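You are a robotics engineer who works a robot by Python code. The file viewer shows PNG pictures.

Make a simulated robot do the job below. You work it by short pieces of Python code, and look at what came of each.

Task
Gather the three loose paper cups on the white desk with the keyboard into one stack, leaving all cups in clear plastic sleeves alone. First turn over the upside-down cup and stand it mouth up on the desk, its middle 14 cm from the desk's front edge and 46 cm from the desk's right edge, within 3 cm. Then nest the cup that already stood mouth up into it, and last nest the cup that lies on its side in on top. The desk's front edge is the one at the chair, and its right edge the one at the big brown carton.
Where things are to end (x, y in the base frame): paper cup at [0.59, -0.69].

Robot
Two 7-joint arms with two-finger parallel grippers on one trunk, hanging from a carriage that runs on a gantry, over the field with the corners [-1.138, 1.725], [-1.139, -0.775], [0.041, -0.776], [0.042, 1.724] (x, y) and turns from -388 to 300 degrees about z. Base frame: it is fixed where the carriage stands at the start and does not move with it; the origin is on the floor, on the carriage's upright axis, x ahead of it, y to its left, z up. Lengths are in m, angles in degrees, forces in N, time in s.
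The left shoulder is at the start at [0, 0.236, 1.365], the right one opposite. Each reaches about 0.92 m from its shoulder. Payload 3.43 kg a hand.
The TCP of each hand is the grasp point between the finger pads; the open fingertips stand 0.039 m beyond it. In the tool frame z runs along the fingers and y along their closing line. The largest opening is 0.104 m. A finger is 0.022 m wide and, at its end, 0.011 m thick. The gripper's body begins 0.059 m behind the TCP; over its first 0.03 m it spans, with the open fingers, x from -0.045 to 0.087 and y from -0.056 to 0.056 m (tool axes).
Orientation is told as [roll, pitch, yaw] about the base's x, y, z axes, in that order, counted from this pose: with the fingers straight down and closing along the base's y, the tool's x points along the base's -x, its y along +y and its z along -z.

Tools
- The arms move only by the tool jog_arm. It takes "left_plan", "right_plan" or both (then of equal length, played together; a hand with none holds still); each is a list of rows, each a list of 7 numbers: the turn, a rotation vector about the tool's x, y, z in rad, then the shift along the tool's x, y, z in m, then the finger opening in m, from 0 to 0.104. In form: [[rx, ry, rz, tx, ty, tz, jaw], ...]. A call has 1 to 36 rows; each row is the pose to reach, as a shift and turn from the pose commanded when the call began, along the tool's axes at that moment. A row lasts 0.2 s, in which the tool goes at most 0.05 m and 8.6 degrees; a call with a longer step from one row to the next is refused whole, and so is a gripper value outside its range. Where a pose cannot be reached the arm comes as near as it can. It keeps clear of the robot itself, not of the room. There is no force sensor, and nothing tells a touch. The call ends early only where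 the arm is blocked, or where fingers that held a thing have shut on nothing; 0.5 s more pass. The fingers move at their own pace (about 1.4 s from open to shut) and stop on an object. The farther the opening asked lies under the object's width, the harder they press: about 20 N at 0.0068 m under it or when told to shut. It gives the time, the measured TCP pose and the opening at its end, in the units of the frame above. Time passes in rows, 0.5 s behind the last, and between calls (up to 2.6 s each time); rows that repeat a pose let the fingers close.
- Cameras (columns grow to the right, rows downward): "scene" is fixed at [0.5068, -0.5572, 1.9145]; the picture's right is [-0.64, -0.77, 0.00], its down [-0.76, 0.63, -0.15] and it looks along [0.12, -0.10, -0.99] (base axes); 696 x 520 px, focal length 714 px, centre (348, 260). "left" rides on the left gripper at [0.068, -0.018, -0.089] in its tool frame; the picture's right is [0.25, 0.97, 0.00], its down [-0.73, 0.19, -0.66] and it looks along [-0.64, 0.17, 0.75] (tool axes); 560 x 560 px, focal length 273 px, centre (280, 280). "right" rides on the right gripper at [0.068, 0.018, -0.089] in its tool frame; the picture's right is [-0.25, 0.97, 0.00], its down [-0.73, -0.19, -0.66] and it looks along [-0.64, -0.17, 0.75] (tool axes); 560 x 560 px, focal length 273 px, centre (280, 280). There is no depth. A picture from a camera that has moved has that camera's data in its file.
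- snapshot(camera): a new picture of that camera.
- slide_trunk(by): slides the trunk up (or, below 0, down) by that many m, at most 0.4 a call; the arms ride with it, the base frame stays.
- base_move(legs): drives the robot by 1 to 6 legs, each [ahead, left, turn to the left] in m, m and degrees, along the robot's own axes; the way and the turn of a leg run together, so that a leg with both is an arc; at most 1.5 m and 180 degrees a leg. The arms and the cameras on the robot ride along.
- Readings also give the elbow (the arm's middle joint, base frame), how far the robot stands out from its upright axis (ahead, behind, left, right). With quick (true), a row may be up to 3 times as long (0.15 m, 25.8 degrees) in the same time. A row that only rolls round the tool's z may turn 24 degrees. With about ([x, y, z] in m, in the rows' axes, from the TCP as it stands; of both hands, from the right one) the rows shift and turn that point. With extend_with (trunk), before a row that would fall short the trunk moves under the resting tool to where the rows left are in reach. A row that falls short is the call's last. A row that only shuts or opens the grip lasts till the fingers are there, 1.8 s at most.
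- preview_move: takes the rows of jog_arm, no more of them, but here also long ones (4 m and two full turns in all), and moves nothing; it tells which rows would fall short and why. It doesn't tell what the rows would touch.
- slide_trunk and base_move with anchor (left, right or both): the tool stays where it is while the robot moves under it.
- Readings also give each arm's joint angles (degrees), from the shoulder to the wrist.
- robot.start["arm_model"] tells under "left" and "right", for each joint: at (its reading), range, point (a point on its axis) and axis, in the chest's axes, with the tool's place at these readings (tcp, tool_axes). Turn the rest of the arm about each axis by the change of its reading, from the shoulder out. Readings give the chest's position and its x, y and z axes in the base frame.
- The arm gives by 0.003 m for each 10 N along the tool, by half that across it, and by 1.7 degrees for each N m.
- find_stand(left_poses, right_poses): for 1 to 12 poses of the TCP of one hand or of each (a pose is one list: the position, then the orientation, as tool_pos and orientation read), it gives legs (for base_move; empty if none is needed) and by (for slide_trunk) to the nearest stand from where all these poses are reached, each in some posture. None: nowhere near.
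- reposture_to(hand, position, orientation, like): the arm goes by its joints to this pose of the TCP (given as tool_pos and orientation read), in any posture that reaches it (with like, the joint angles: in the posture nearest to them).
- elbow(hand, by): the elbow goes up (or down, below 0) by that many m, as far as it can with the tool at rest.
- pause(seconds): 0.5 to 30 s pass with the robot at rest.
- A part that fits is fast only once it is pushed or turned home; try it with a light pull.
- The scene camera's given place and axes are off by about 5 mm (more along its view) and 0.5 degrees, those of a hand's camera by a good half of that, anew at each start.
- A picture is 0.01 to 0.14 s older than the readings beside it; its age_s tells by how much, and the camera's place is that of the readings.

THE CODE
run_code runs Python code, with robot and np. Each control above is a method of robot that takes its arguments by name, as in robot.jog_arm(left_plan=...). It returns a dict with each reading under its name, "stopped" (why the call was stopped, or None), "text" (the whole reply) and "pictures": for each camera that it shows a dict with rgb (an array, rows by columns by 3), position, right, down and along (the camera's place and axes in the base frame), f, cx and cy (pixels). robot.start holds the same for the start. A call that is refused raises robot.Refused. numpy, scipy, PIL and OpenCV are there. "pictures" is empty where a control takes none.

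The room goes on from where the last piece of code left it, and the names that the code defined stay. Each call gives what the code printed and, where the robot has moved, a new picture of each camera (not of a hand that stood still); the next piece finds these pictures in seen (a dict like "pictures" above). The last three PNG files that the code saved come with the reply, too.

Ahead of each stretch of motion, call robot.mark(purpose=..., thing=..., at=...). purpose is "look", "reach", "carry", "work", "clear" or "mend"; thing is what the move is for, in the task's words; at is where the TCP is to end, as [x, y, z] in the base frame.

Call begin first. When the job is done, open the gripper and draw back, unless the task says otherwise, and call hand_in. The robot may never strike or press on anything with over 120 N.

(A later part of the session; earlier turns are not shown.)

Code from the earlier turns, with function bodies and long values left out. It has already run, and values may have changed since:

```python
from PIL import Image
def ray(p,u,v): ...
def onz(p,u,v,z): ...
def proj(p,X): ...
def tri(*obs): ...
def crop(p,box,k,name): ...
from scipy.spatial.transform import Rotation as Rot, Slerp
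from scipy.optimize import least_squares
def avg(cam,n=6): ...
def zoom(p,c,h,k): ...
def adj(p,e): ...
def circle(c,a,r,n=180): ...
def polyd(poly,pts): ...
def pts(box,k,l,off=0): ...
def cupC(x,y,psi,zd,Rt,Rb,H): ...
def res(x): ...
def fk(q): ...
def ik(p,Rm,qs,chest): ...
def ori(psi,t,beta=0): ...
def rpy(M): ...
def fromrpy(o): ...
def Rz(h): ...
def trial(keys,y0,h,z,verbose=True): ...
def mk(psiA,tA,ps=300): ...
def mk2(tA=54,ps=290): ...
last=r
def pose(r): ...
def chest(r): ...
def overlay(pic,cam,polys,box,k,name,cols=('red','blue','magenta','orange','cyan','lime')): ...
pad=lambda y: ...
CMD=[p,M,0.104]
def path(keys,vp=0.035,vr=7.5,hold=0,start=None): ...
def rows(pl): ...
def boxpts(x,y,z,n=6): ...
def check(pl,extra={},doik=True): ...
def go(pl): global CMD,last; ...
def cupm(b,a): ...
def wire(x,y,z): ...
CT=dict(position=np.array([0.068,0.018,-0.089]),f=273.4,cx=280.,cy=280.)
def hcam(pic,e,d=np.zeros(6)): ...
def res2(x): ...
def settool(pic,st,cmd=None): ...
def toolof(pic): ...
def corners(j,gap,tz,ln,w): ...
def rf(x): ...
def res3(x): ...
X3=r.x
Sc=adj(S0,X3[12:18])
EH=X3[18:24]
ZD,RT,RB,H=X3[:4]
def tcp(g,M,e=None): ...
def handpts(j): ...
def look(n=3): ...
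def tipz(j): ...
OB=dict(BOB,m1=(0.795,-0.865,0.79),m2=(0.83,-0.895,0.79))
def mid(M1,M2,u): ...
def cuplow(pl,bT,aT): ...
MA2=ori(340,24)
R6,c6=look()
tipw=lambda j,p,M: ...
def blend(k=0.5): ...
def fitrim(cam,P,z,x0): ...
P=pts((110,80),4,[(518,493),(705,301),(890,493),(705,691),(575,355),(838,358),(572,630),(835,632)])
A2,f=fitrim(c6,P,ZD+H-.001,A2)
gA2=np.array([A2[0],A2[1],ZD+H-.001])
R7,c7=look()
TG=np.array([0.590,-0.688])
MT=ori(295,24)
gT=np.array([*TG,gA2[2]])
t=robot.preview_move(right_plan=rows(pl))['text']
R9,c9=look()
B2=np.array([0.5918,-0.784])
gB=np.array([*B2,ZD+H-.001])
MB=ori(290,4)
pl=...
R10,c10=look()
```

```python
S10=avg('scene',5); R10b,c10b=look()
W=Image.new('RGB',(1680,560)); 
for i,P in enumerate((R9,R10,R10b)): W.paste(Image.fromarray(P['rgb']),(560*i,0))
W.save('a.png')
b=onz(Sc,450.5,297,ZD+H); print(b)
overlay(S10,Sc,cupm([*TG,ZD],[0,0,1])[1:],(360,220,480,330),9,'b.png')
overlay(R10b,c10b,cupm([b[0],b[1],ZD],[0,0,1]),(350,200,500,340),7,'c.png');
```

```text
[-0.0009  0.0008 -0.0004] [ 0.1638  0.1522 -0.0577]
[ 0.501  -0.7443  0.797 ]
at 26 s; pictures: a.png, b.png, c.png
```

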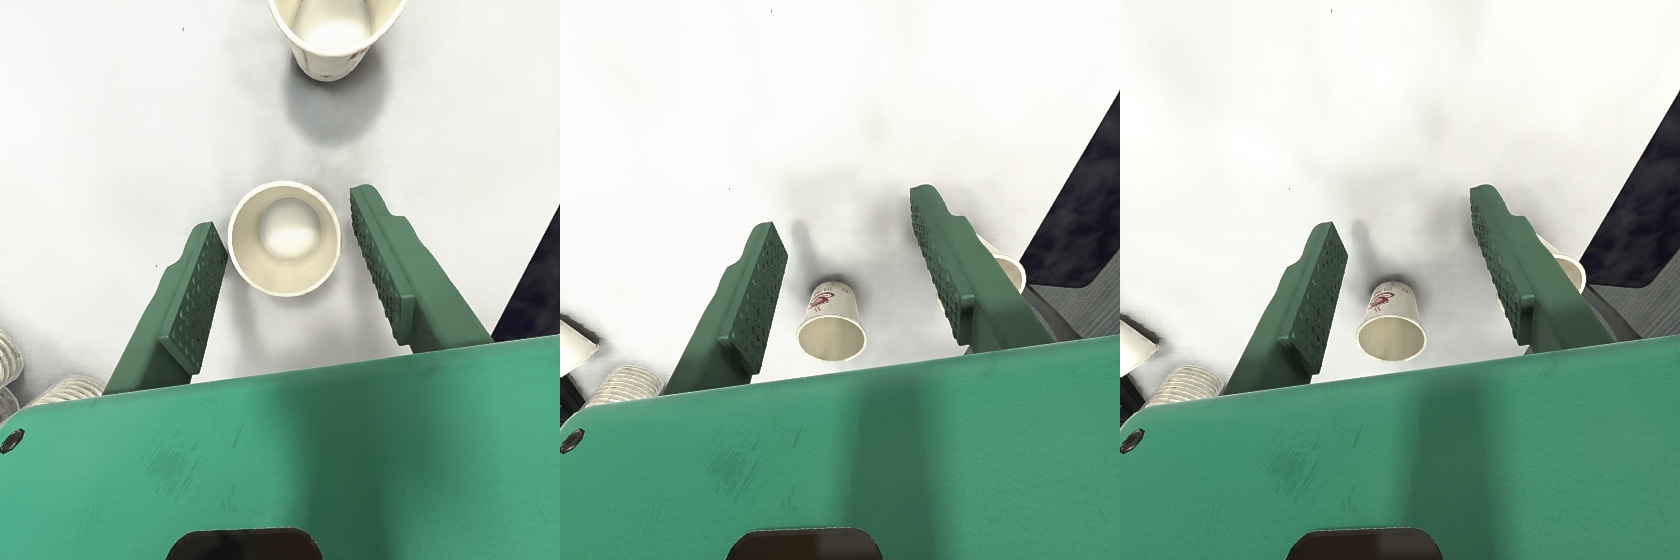

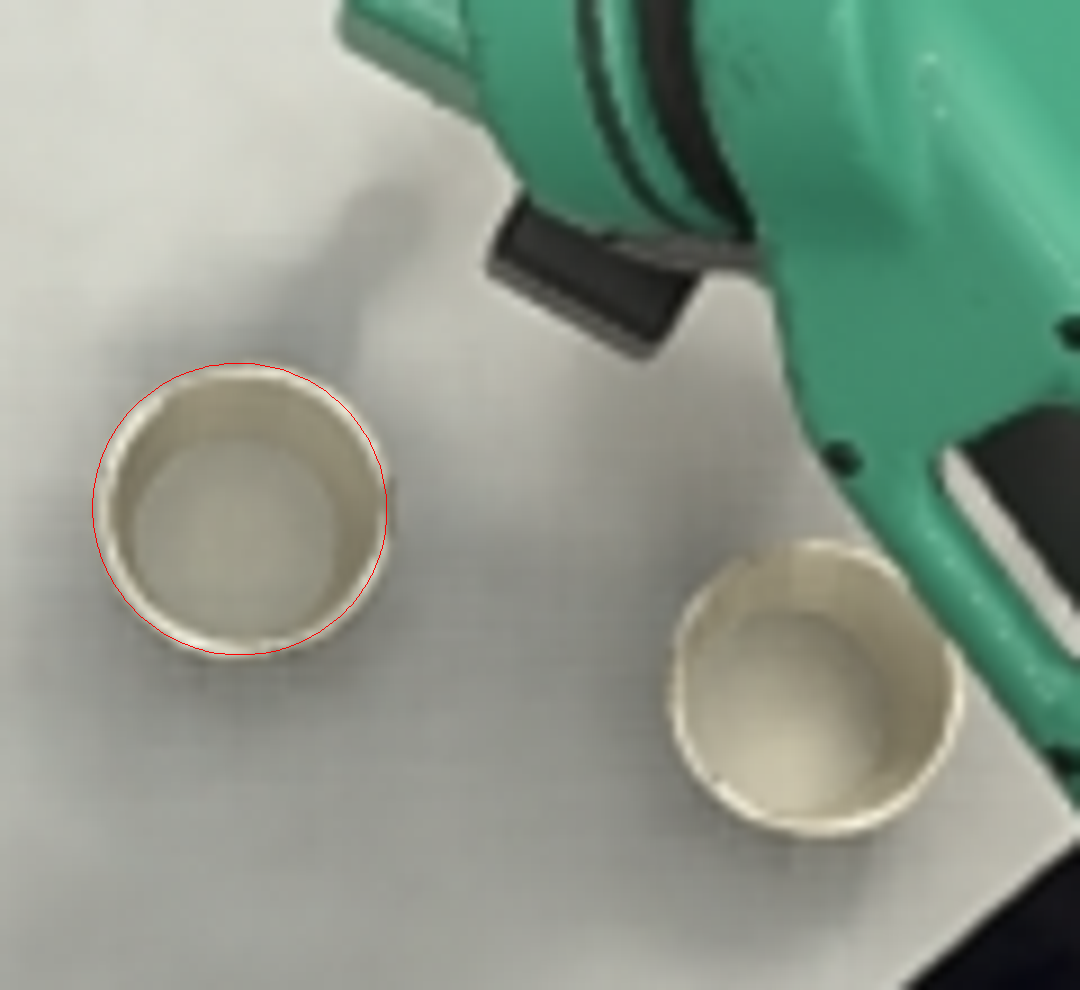

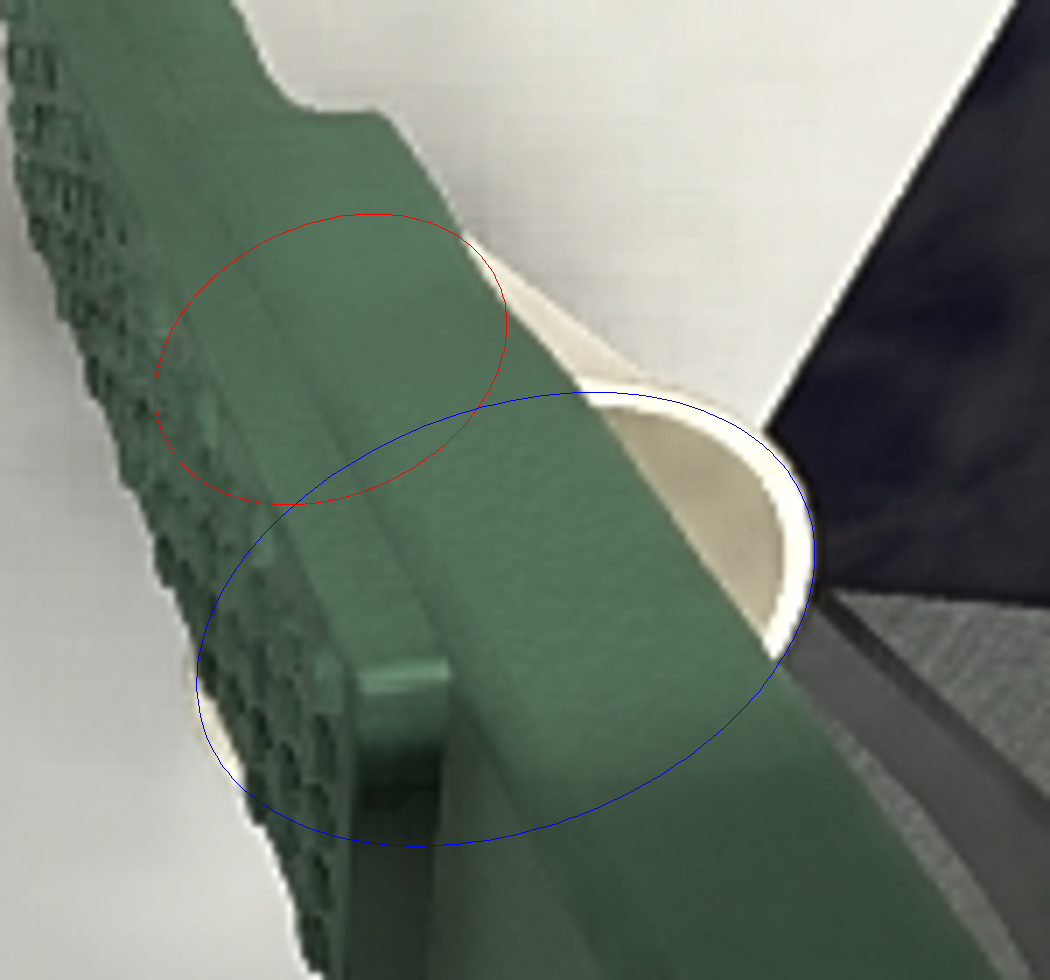

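```python
blend()
B2=np.array([0.5016,-0.7448]); gB=np.array([*B2,ZD+H-.001]); MB=ori(315,-14)
pl=path([((0.55,-0.768,0.826),mid(CMD[1],MB,.5),0.066),(gB-MB[:,2]*0.025,MB,0.066)],vp=0.03)
plx=path([(gB,MB,.066),(gB+[0,0,.062],MB,.047),((*TG,gB[2]+.062),ori(295,-14),.047),((*TG,gB[2]+.012),ori(295,-14),.047)],start=pl[-1])
check(pl,dict(A=(*TG,0.797),B=(*B2,.797))); check(pl+plx)
t=robot.preview_move(right_plan=rows(pl+plx))['text']; print(t)
p,M=R10['tool']; print([M.T@(onz(Sc,360+u/9,220+v/9,z)-p) for u,v in((487,268),(645,360)) for z in(0.9,0.93)])
if 'every row' in t:
    robot.mark(purpose="reach",thing="paper cup that already stood mouth up",at=[float(x) for x in tcp(gB,MB)])
    r=go(pl); R11,c11=look()
    overlay(R11,c11,cupm([*B2,ZD],[0,0,1])+cupm([*TG,ZD],[0,0,1]),(80,90,440,390),4,'b.png');
```

```text
6 rows; lowest (np.float64(0.8061), 'tip', 5) {'A': (0.025, 'tip', 2), 'B': (0.011, 'tip', 5)}
ik err 0.0 min [ 57. -44.  50.  87. 132. 128. -15.] max [ 60. -34.  54.  91. 132. 145.  19.] elbow x 0.171
14 rows; lowest (np.float64(0.7849), 'tip', 6) {}
ik err 0.0 min [ 52. -48.  42.  83. 125. 128. -21.] max [ 60. -24.  61.  93. 143. 154.  20.] elbow x 0.166
every row is in reach
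[array([-0.044 , -0.0142, -0.0676]), array([-0.0476, -0.0138, -0.0979]), array([-0.0442,  0.015 , -0.0676]), array([-0.0478,  0.0145, -0.0979])]
{'stopped': None, 'clock': 27.9, 'right_tool_pos': [0.5091, -0.7522, 0.8415], 'right_orientation': [-0.1, -14.0, 134.9], 'right_width': 0.0645, 'right_joint angles': [60.2, -46.7, 58.7, 87.6, 133.7, 142.5, -14.0], 'right_elbow': [0.1707, -0.7518, 1.0226], "right joints allow a turn about the tool's z of": [200.0, -160.0], 'chest position': [0.0257, -0.6205, 1.2856]}
["right joints allow a turn about the tool's z of: [200.0, -160.0]"]
err [-0.0003  0.0004  0.0014] 0.16
[0.0006 0.     0.0017] [ 0.0348  0.0542 -0.0607]
at 28 s; pictures: scene, right, b.png
```

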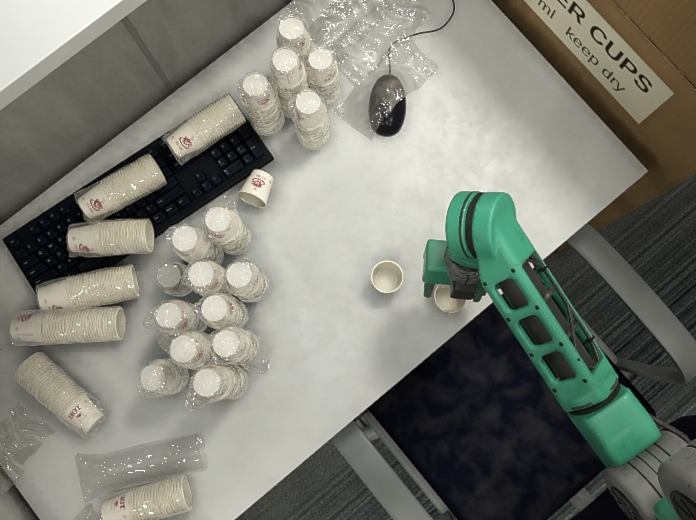

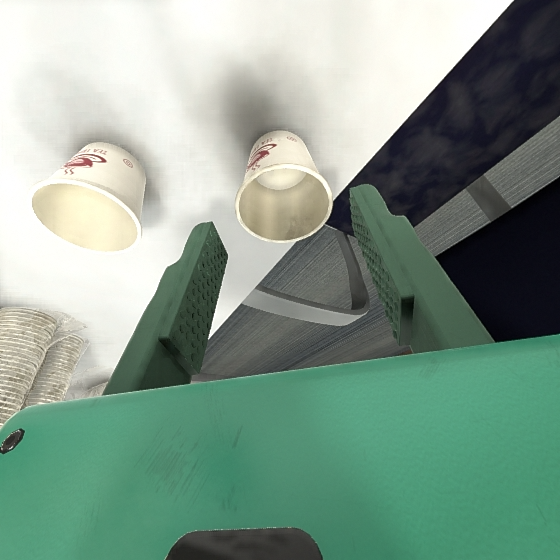

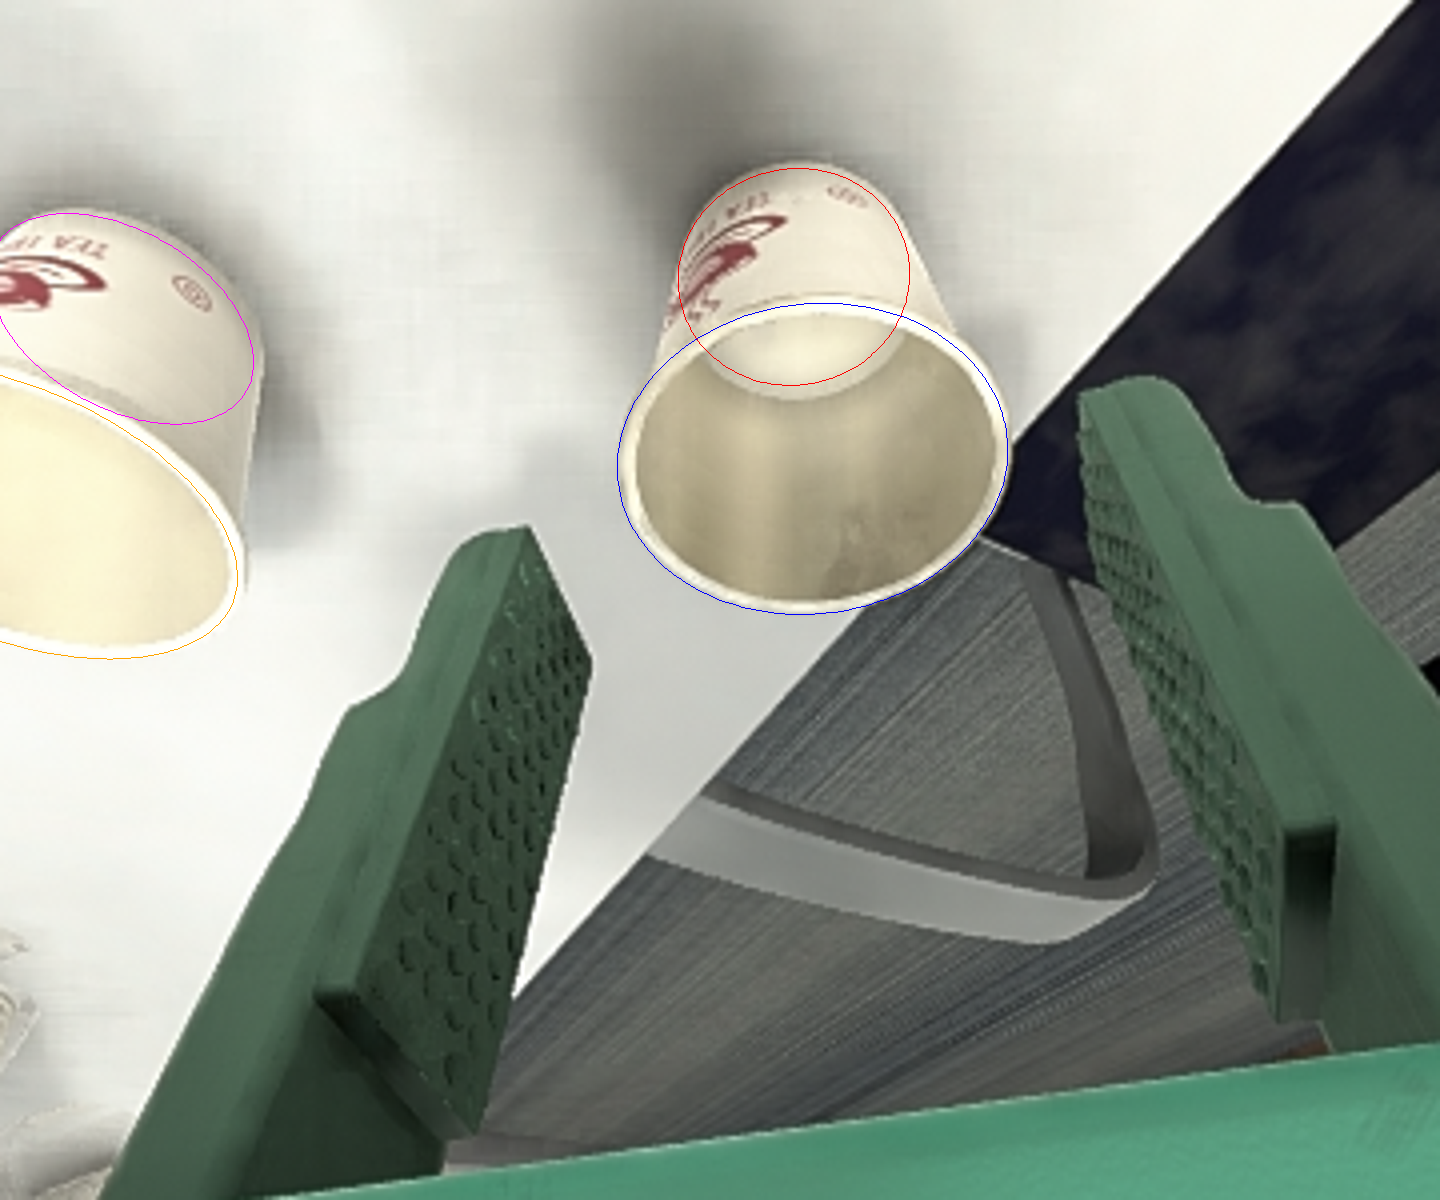

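```python
blend(0.4); E=0.019
gB=np.array([0.5012,-0.7452,ZD+H-.001])
pl=path([(gB,MB,0.064)],vp=0.016); pl+=[(pl[-1][0],MB,0.047)]
r=go(pl); R12,c12=look()
overlay(R12,c12,cupm([*gB[:2],ZD],[0,0,1]),(160,130,440,390),4,'a.png');
```

```text
{'stopped': None, 'clock': 30.9, 'right_tool_pos': [0.5042, -0.7502, 0.8162], 'right_orientation': [-0.1, -14.0, 134.8], 'right_width': 0.0607, 'right_joint angles': [59.7, -45.2, 53.8, 88.1, 137.8, 136.8, -9.8], 'right_elbow': [0.1646, -0.7515, 1.0145], "right joints allow a turn about the tool's z of": [190.0, -170.0], 'chest position': [0.0256, -0.6206, 1.2856]}
["right joints allow a turn about the tool's z of: [190.0, -170.0]"]
err [-0.0003 -0.0017  0.0018] 0.24
[ 0.0003 -0.      0.0005] [0.0166 0.1172 0.0219]
at 31 s; pictures: scene, right, a.png
```

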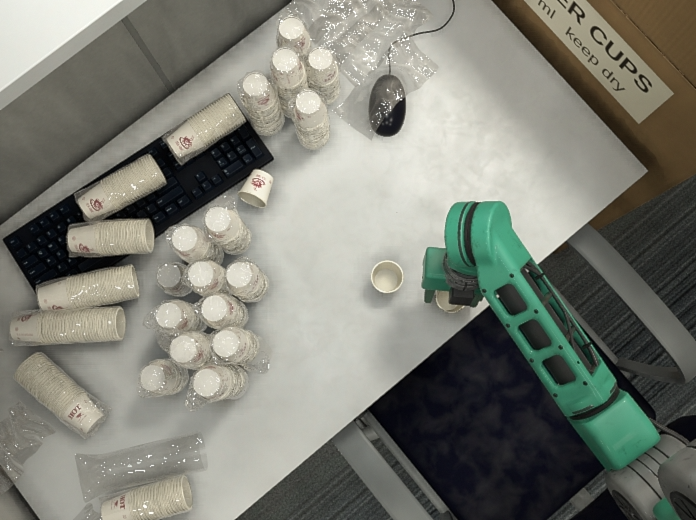

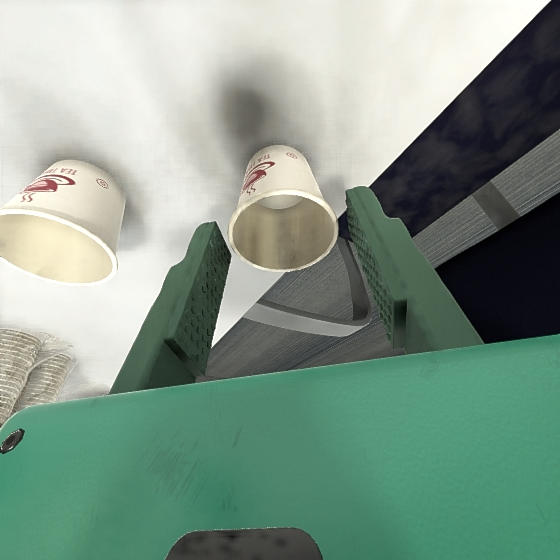

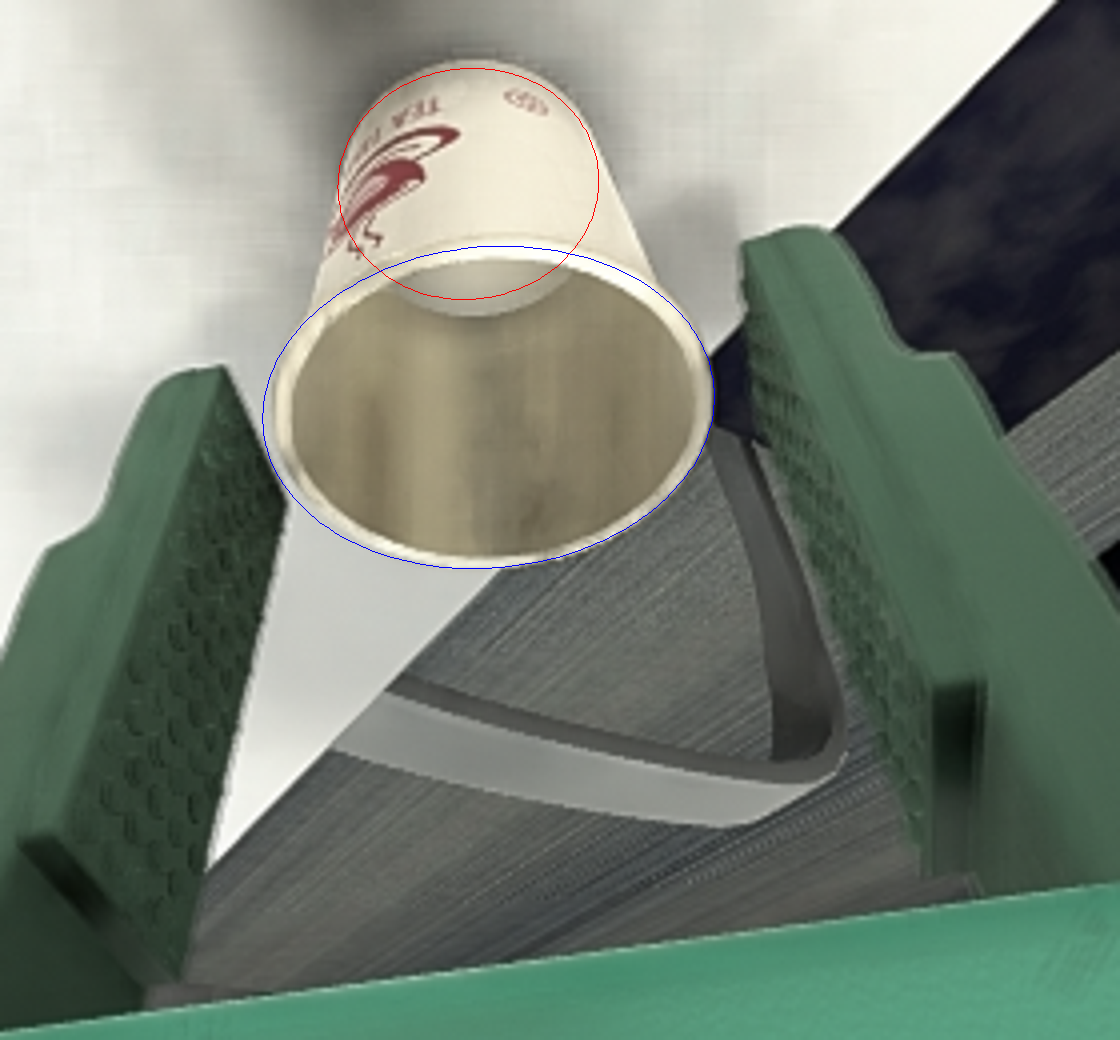

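```python
r=robot.snapshot(camera='right'); print(r['text'])
R12,c12=look()
overlay(R12,c12,cupm([*gB[:2],ZD],[0,0,1]),(160,130,440,390),4,'a.png');
```

```text
taken
[ 0.0003 -0.      0.0005] [0.0166 0.1172 0.0219]
at 31 s; pictures: a.png
```

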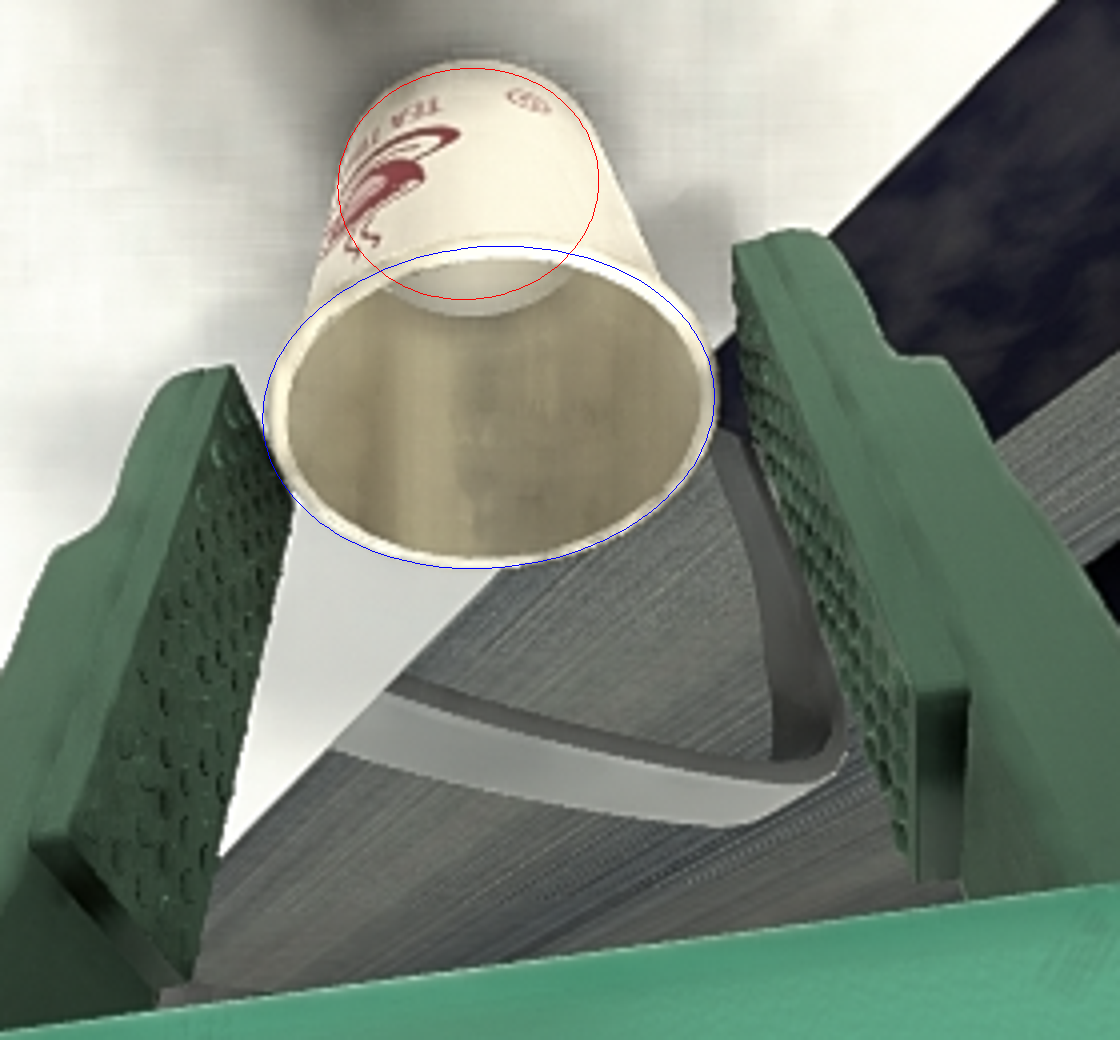

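```python
r=robot.pause(seconds=0.6); print(r['text']); last=r
R12,c12=look()
overlay(R12,c12,cupm([*gB[:2],ZD],[0,0,1]),(160,130,440,390),4,'a.png');
```

```text
clock: 31.9
left_tool_pos: [0.23, -0.3604, 1.025]
left_orientation: [0.0, -0.1, 54.5]
left_width: 0.1044
left_joint angles: [-37.5, -34.0, 90.8, 61.4, 105.0, 164.7, 142.5]
left_elbow: [-0.1055, -0.4644, 1.0944]
right_tool_pos: [0.5044, -0.7503, 0.8162]
right_orientation: [-0.1, -14.0, 134.8]
right_width: 0.0473
right_joint angles: [59.8, -45.2, 53.8, 88.0, 137.8, 136.8, -9.8]
right_elbow: [0.1646, -0.7515, 1.0145]
trunk travel left (down, up): [-0.302, 0.338]
robot x, y, heading: [0.0242, -0.6182, 54.8]
stands out: [0.392, 0.161, 0.376, 0.578]
chest position: [0.0257, -0.6206, 1.2857]
chest axes: [[0.5801, 0.8145, 0.0], [-0.8145, 0.5801, -0.0001], [0.0, 0.0, 1.0]]
[ 0.0003 -0.0001  0.0004] [0.0218 0.1264 0.0206]
at 32 s; pictures: scene, right, a.png
```

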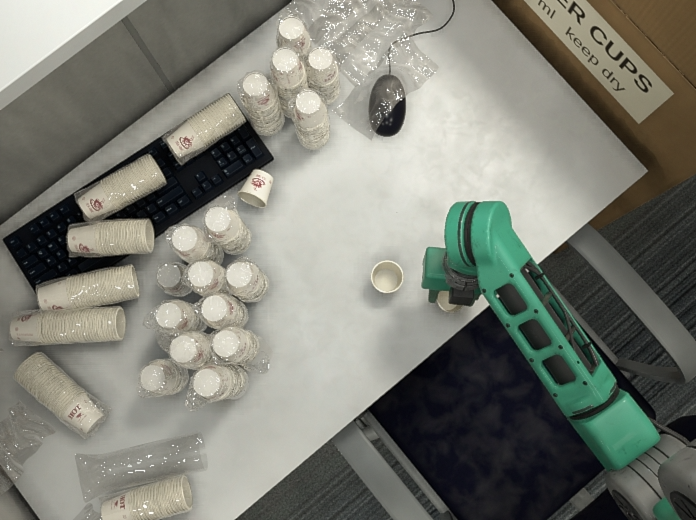

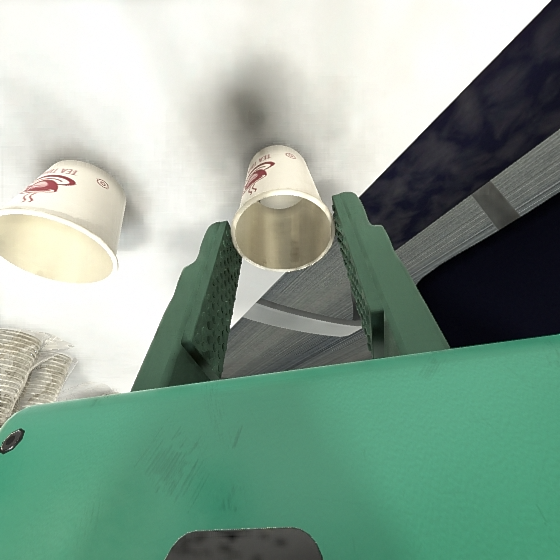

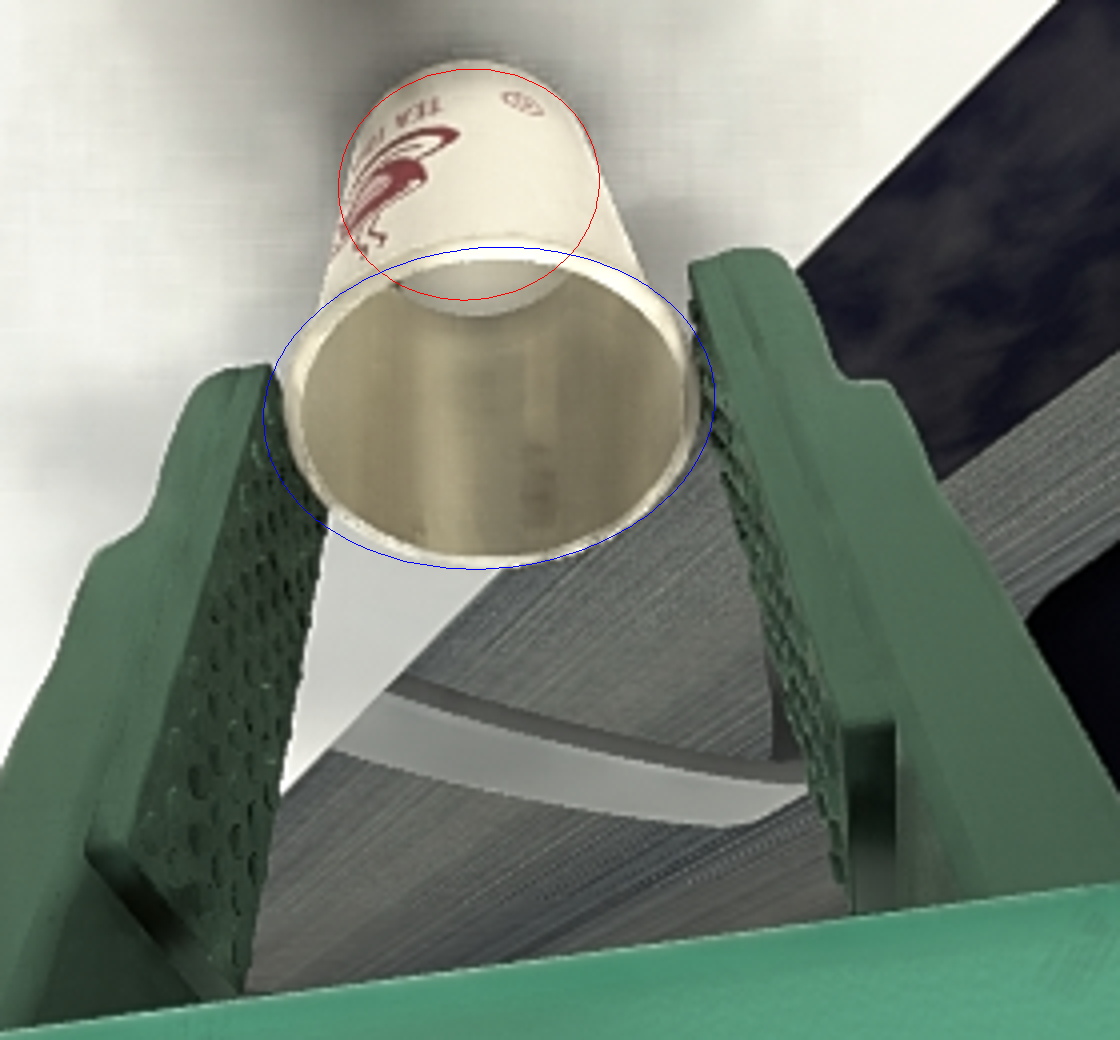

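```python
blend(0.6)
ct=adj(CT,EH)
def oval(c,a,rx,ry,n=180):
    a=np.array(a,float);a/=np.linalg.norm(a); u=np.cross([0,1,0],a);u/=np.linalg.norm(u);v=np.cross(a,u); t=np.linspace(0,2*np.pi,n+1)
    return np.array(c)+rx*np.outer(np.cos(t),u)+ry*np.outer(np.sin(t),v)
def fitheld(Prim,Pbot,c0,a0,wa=0.03):
    def f(x):
        a=Rot.from_rotvec(x[3:6]).apply(a0)
        return np.r_[(polyd(proj(ct,oval(x[:3],a,RT,x[6])),Prim)-.2)/.4,(polyd(proj(ct,oval(x[:3]-a*(H-.001),a,RB,RB*x[6]/RT)),Pbot)-.2)/.4,x[3:6]/wa,(x[:3]-c0)/.003]
    r=least_squares(f,np.r_[c0,0,0,0,.024],x_scale=.01); print(r.fun.round(1),r.x[6]); return r.x[:3],Rot.from_rotvec(r.x[3:6]).apply(a0)
cB,aB=fitheld(pts((160,130),4,[(283,410),(320,310),(400,257),(500,241),(600,260),(675,320),(703,400),(670,495),(590,550),(490,570),(385,548),(310,490)]),pts((160,130),4,[(475,59),(410,77),(545,80),(580,120),(365,125)]),np.array([0,0,E]),MB.T@[0,0,1.],0.008)
print(cB,aB,MB@aB)
A3=np.array([0.5895,-0.688]); MN=ori(300,-14)
def hold_at(rim,M,cT): return np.array(rim)-M@cT+M[:,2]*E   # grip point that puts held rim centre at rim
g0=CMD[0]+CMD[1][:,2]*E; zr=ZD+H-.001
g1=hold_at([*A3,zr+H+0.008],MN,cB)
pl=path([(g0+[0.006,0.004,0.04],mid(MB,MN,.15),0.047,0.6),(g0*.5+g1*.5+[0,0,.035],mid(MB,MN,.6),0.047),(g1,MN,0.047,0.8)],vp=0.028)
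check(pl); 
Pc=np.vstack(cupm(cB-aB*(H-.001),aB))
print([round(float(np.min(np.linalg.norm((Pc@M.T+p)[:,None]-circle([*A3,zr],[0,0,1],RT)[None],axis=2))),3) for p,M,j in pl])
t=robot.preview_move(right_plan=rows(pl))['text']; print(t)
if 'every row' in t:
    robot.mark(purpose="carry",thing="paper cup that already stood mouth up",at=[float(x) for x in tcp(hold_at([*A3,zr+0.014],MN,cB),MN)])
    r=go(pl); R13,c13=look(); p,M=R13['tool']
    overlay(R13,c13,cupm(p+M@(cB-aB*(H-.001)),M@aB)+cupm([*A3,ZD],[0,0,1]),(170,60,400,290),5,'a.png');
```

```text
[-0.6  0.6  0.1 -0.8  0.9 -0.2 -0.8  0.5 -0.5  0.   0.3  0.6 -0.  -0.6
  1.  -0.2 -0.2 -1.  -0.3  0.3  0.4  0.1 -0.5] 0.023339282710083883
[0.0013 0.0004 0.0176] [-0.2396 -0.0085 -0.9708] [0.0077 0.0043 1.    ]
8 rows; lowest (np.float64(0.7937), 'tip', 0) {}
ik err 0.0 min [ 51. -45.  52.  81. 129. 139. -14.] max [ 60. -27.  57.  91. 136. 151.   9.] elbow x 0.164
[0.055, 0.058, 0.056, 0.038, 0.019, 0.017, 0.013, 0.012]
every row is in reach
{'stopped': None, 'clock': 34.2, 'right_tool_pos': [0.5903, -0.6889, 0.8672], 'right_orientation': [0.1, -14.0, 120.2], 'right_width': 0.0473, 'right_joint angles': [51.3, -28.0, 53.0, 80.2, 135.8, 144.7, 9.7], 'right_elbow': [0.2441, -0.757, 1.012], "right joints allow a turn about the tool's z of": [170.0, -190.0], 'chest position': [0.0256, -0.6206, 1.2856]}
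["right joints allow a turn about the tool's z of: [170.0, -190.0]"]
err [-0.001   0.0015 -0.0012] 0.24
[-0.0009  0.001  -0.0006] [0.0429 0.1764 0.0333]
at 34 s; pictures: scene, right, a.png
```

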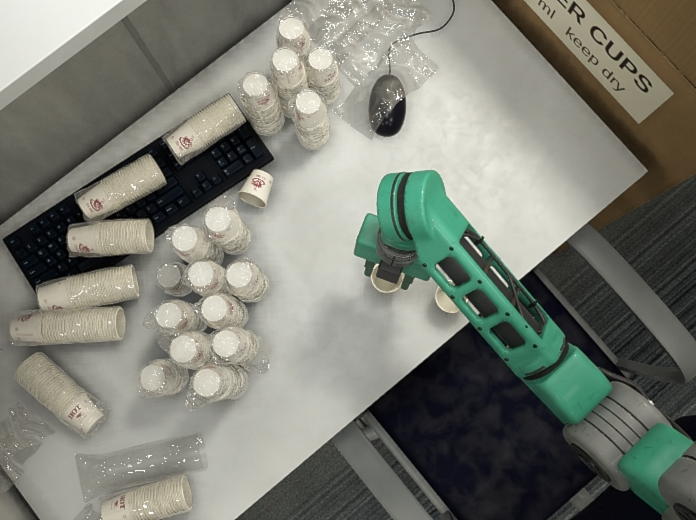

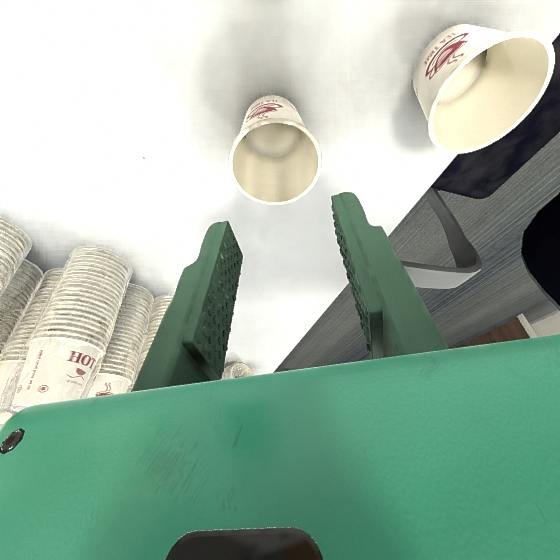

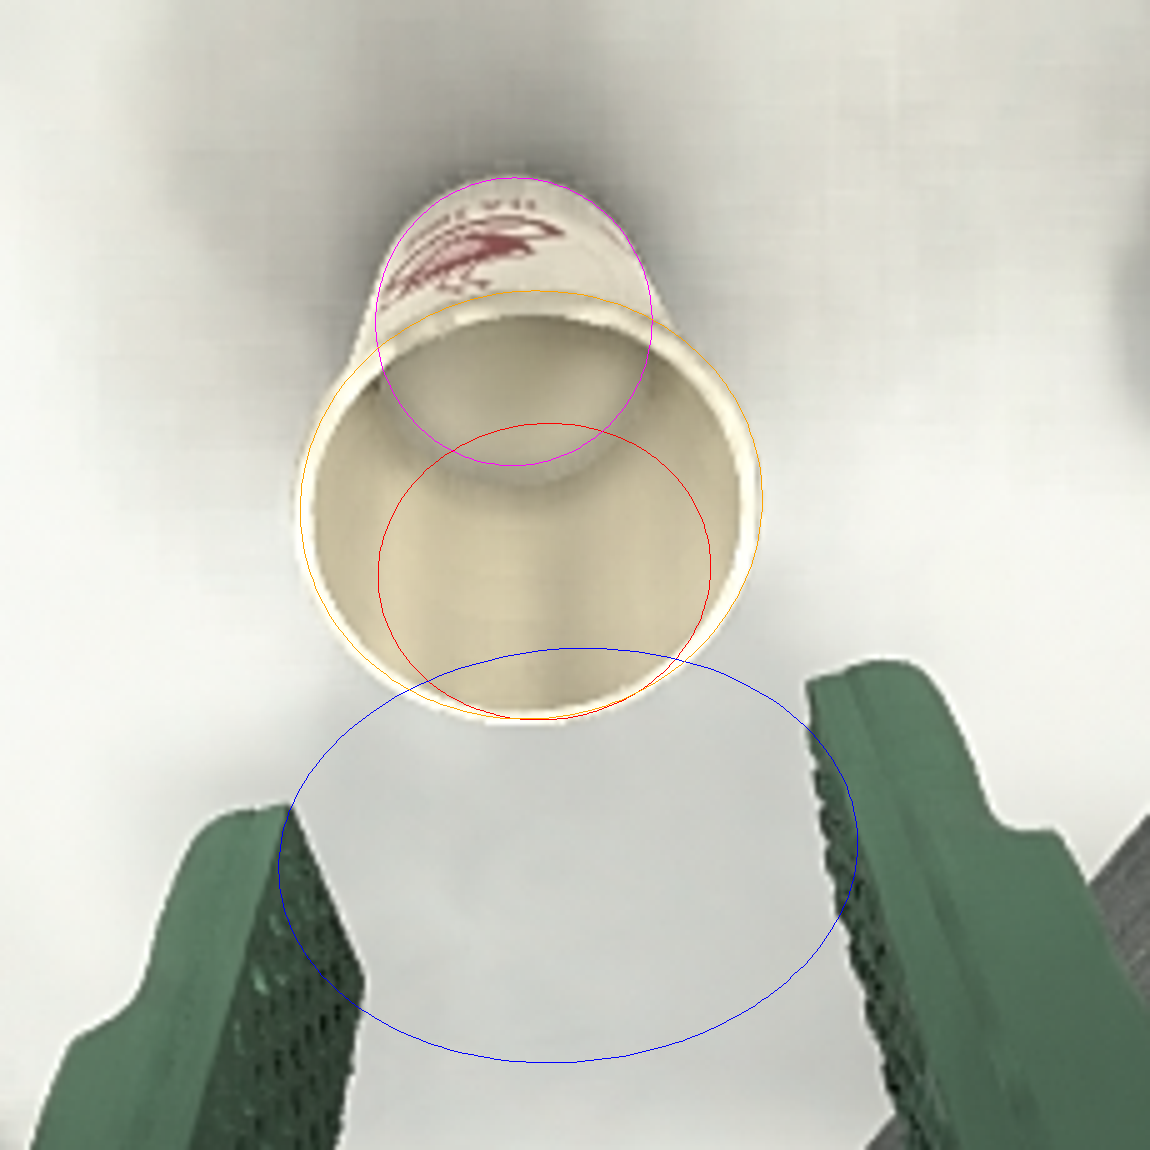

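```python
S13=avg('scene',5)
W=Image.new('RGB',(1750,1050)); W.paste(overlay(R13,c13,cupm([*gB[:2],ZD],[0,0,1]),(410,15,560,165),7,None),(0,0)); W.paste(overlay(S13,Sc,cupm([*gB[:2],ZD],[0,0,1])[1:],(425,272,475,322),14,None),(1050,0)); W.save('a.png')
```

```text
at 34 s; pictures: a.png
```

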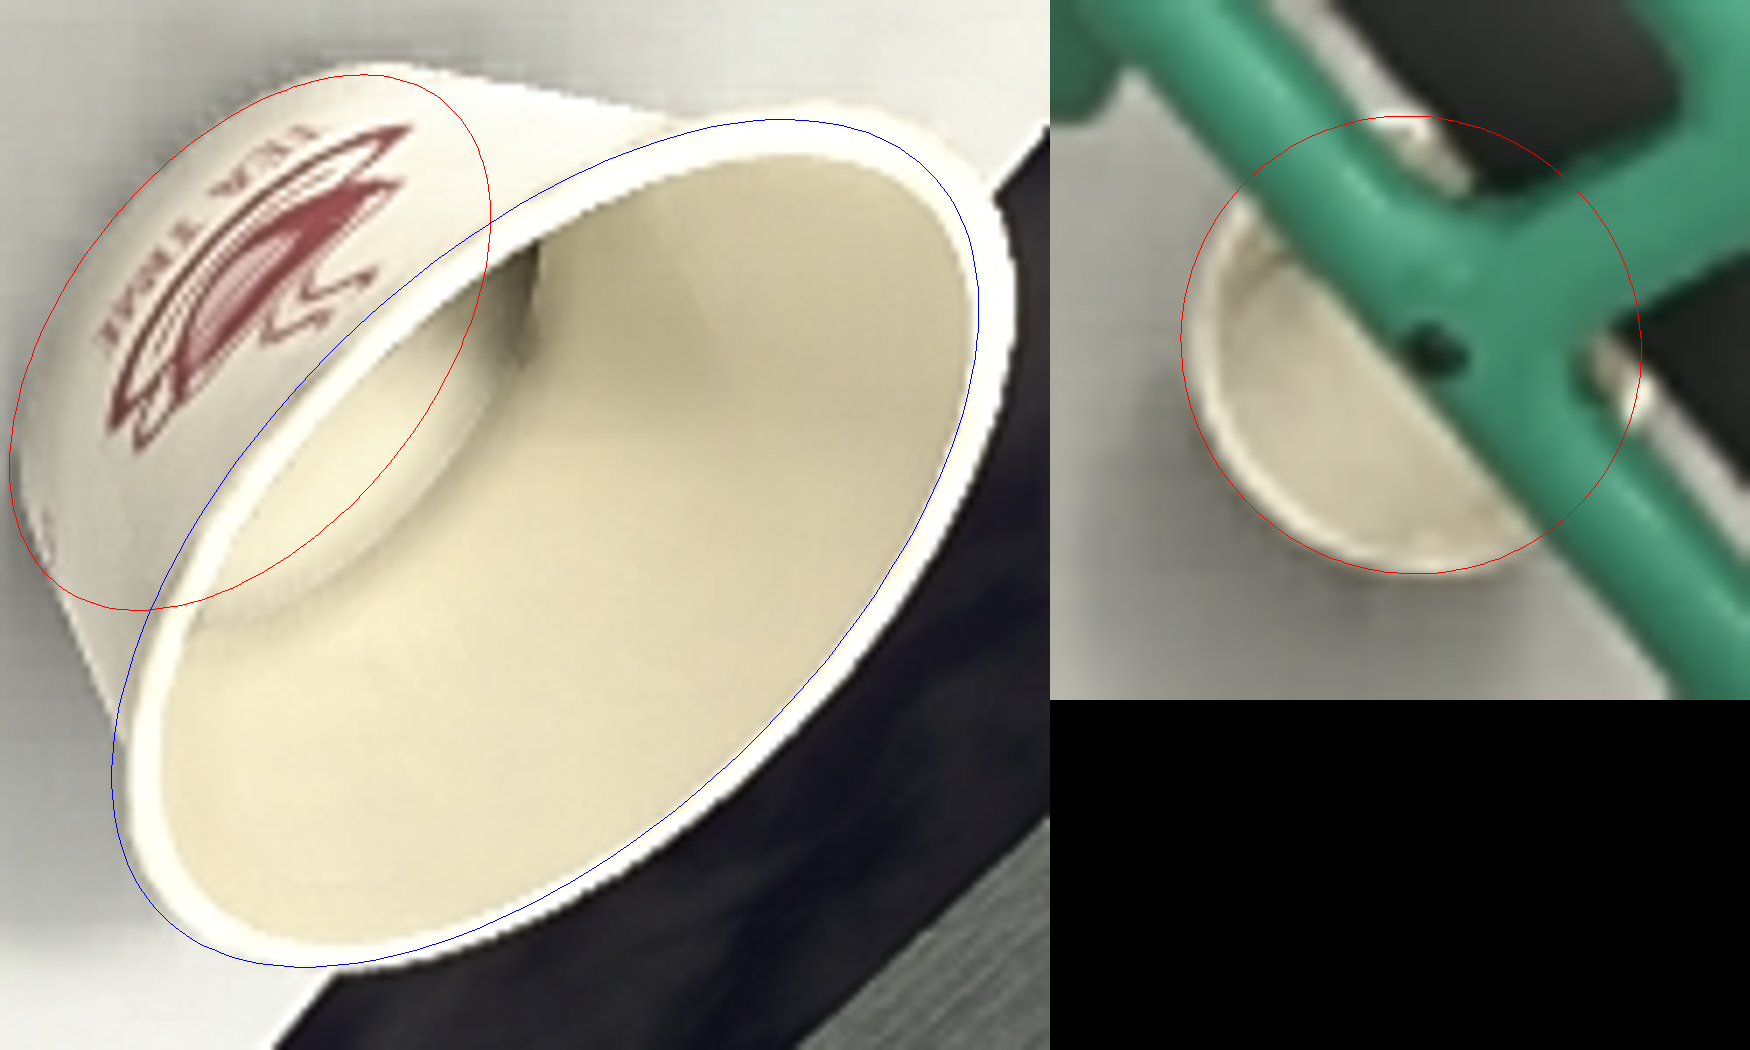

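```python
blend(0.5); E=0.0165
gB=np.array([0.5010,-0.7450,ZD+H-.001])
pl=path([((0.512,-0.745,0.832),mid(MN,MB,.95),0.066),(gB,MB,0.066,0.5)],vp=0.028); pl=[(p,M,0.066) for p,M,j in pl]
check(pl,dict(A=(*TG,0.797),B=(*gB[:2],.797)))
pl+=[(pl[-1][0],MB,0.044)]*2
robot.mark(purpose="mend",thing="paper cup that already stood mouth up",at=[float(x) for x in tcp(gB,MB)])
r=go(pl); R14,c14=look()
overlay(R14,c14,cupm([*gB[:2],ZD],[0,0,1]),(160,130,440,390),4,'a.png');
```

```text
8 rows; lowest (np.float64(0.778), 'tip', 7) {'A': (0.024, 'fing', 7), 'B': (0.004, 'tip', 6)}
ik err 0.0 min [ 53. -44.  46.  82. 132. 139. -14.] max [ 59. -32.  57.  93. 136. 146.   6.] elbow x 0.164
{'stopped': None, 'clock': 38.2, 'right_tool_pos': [0.5029, -0.7484, 0.8121], 'right_orientation': [0.1, -14.0, 135.1], 'right_width': 0.0451, 'right_joint angles': [59.4, -43.2, 50.1, 89.4, 138.3, 135.9, -9.1], 'right_elbow': [0.1613, -0.7555, 1.0191], "right joints allow a turn about the tool's z of": [190.0, -170.0], 'chest position': [0.0253, -0.6197, 1.2901]}
["right joints allow a turn about the tool's z of: [190.0, -170.0]"]
err [-0.0009 -0.0006  0.0001] 0.16
[0.0018 0.0002 0.0004] [-0.0571  0.0283 -0.0246]
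at 38 s; pictures: scene, right, a.png
```

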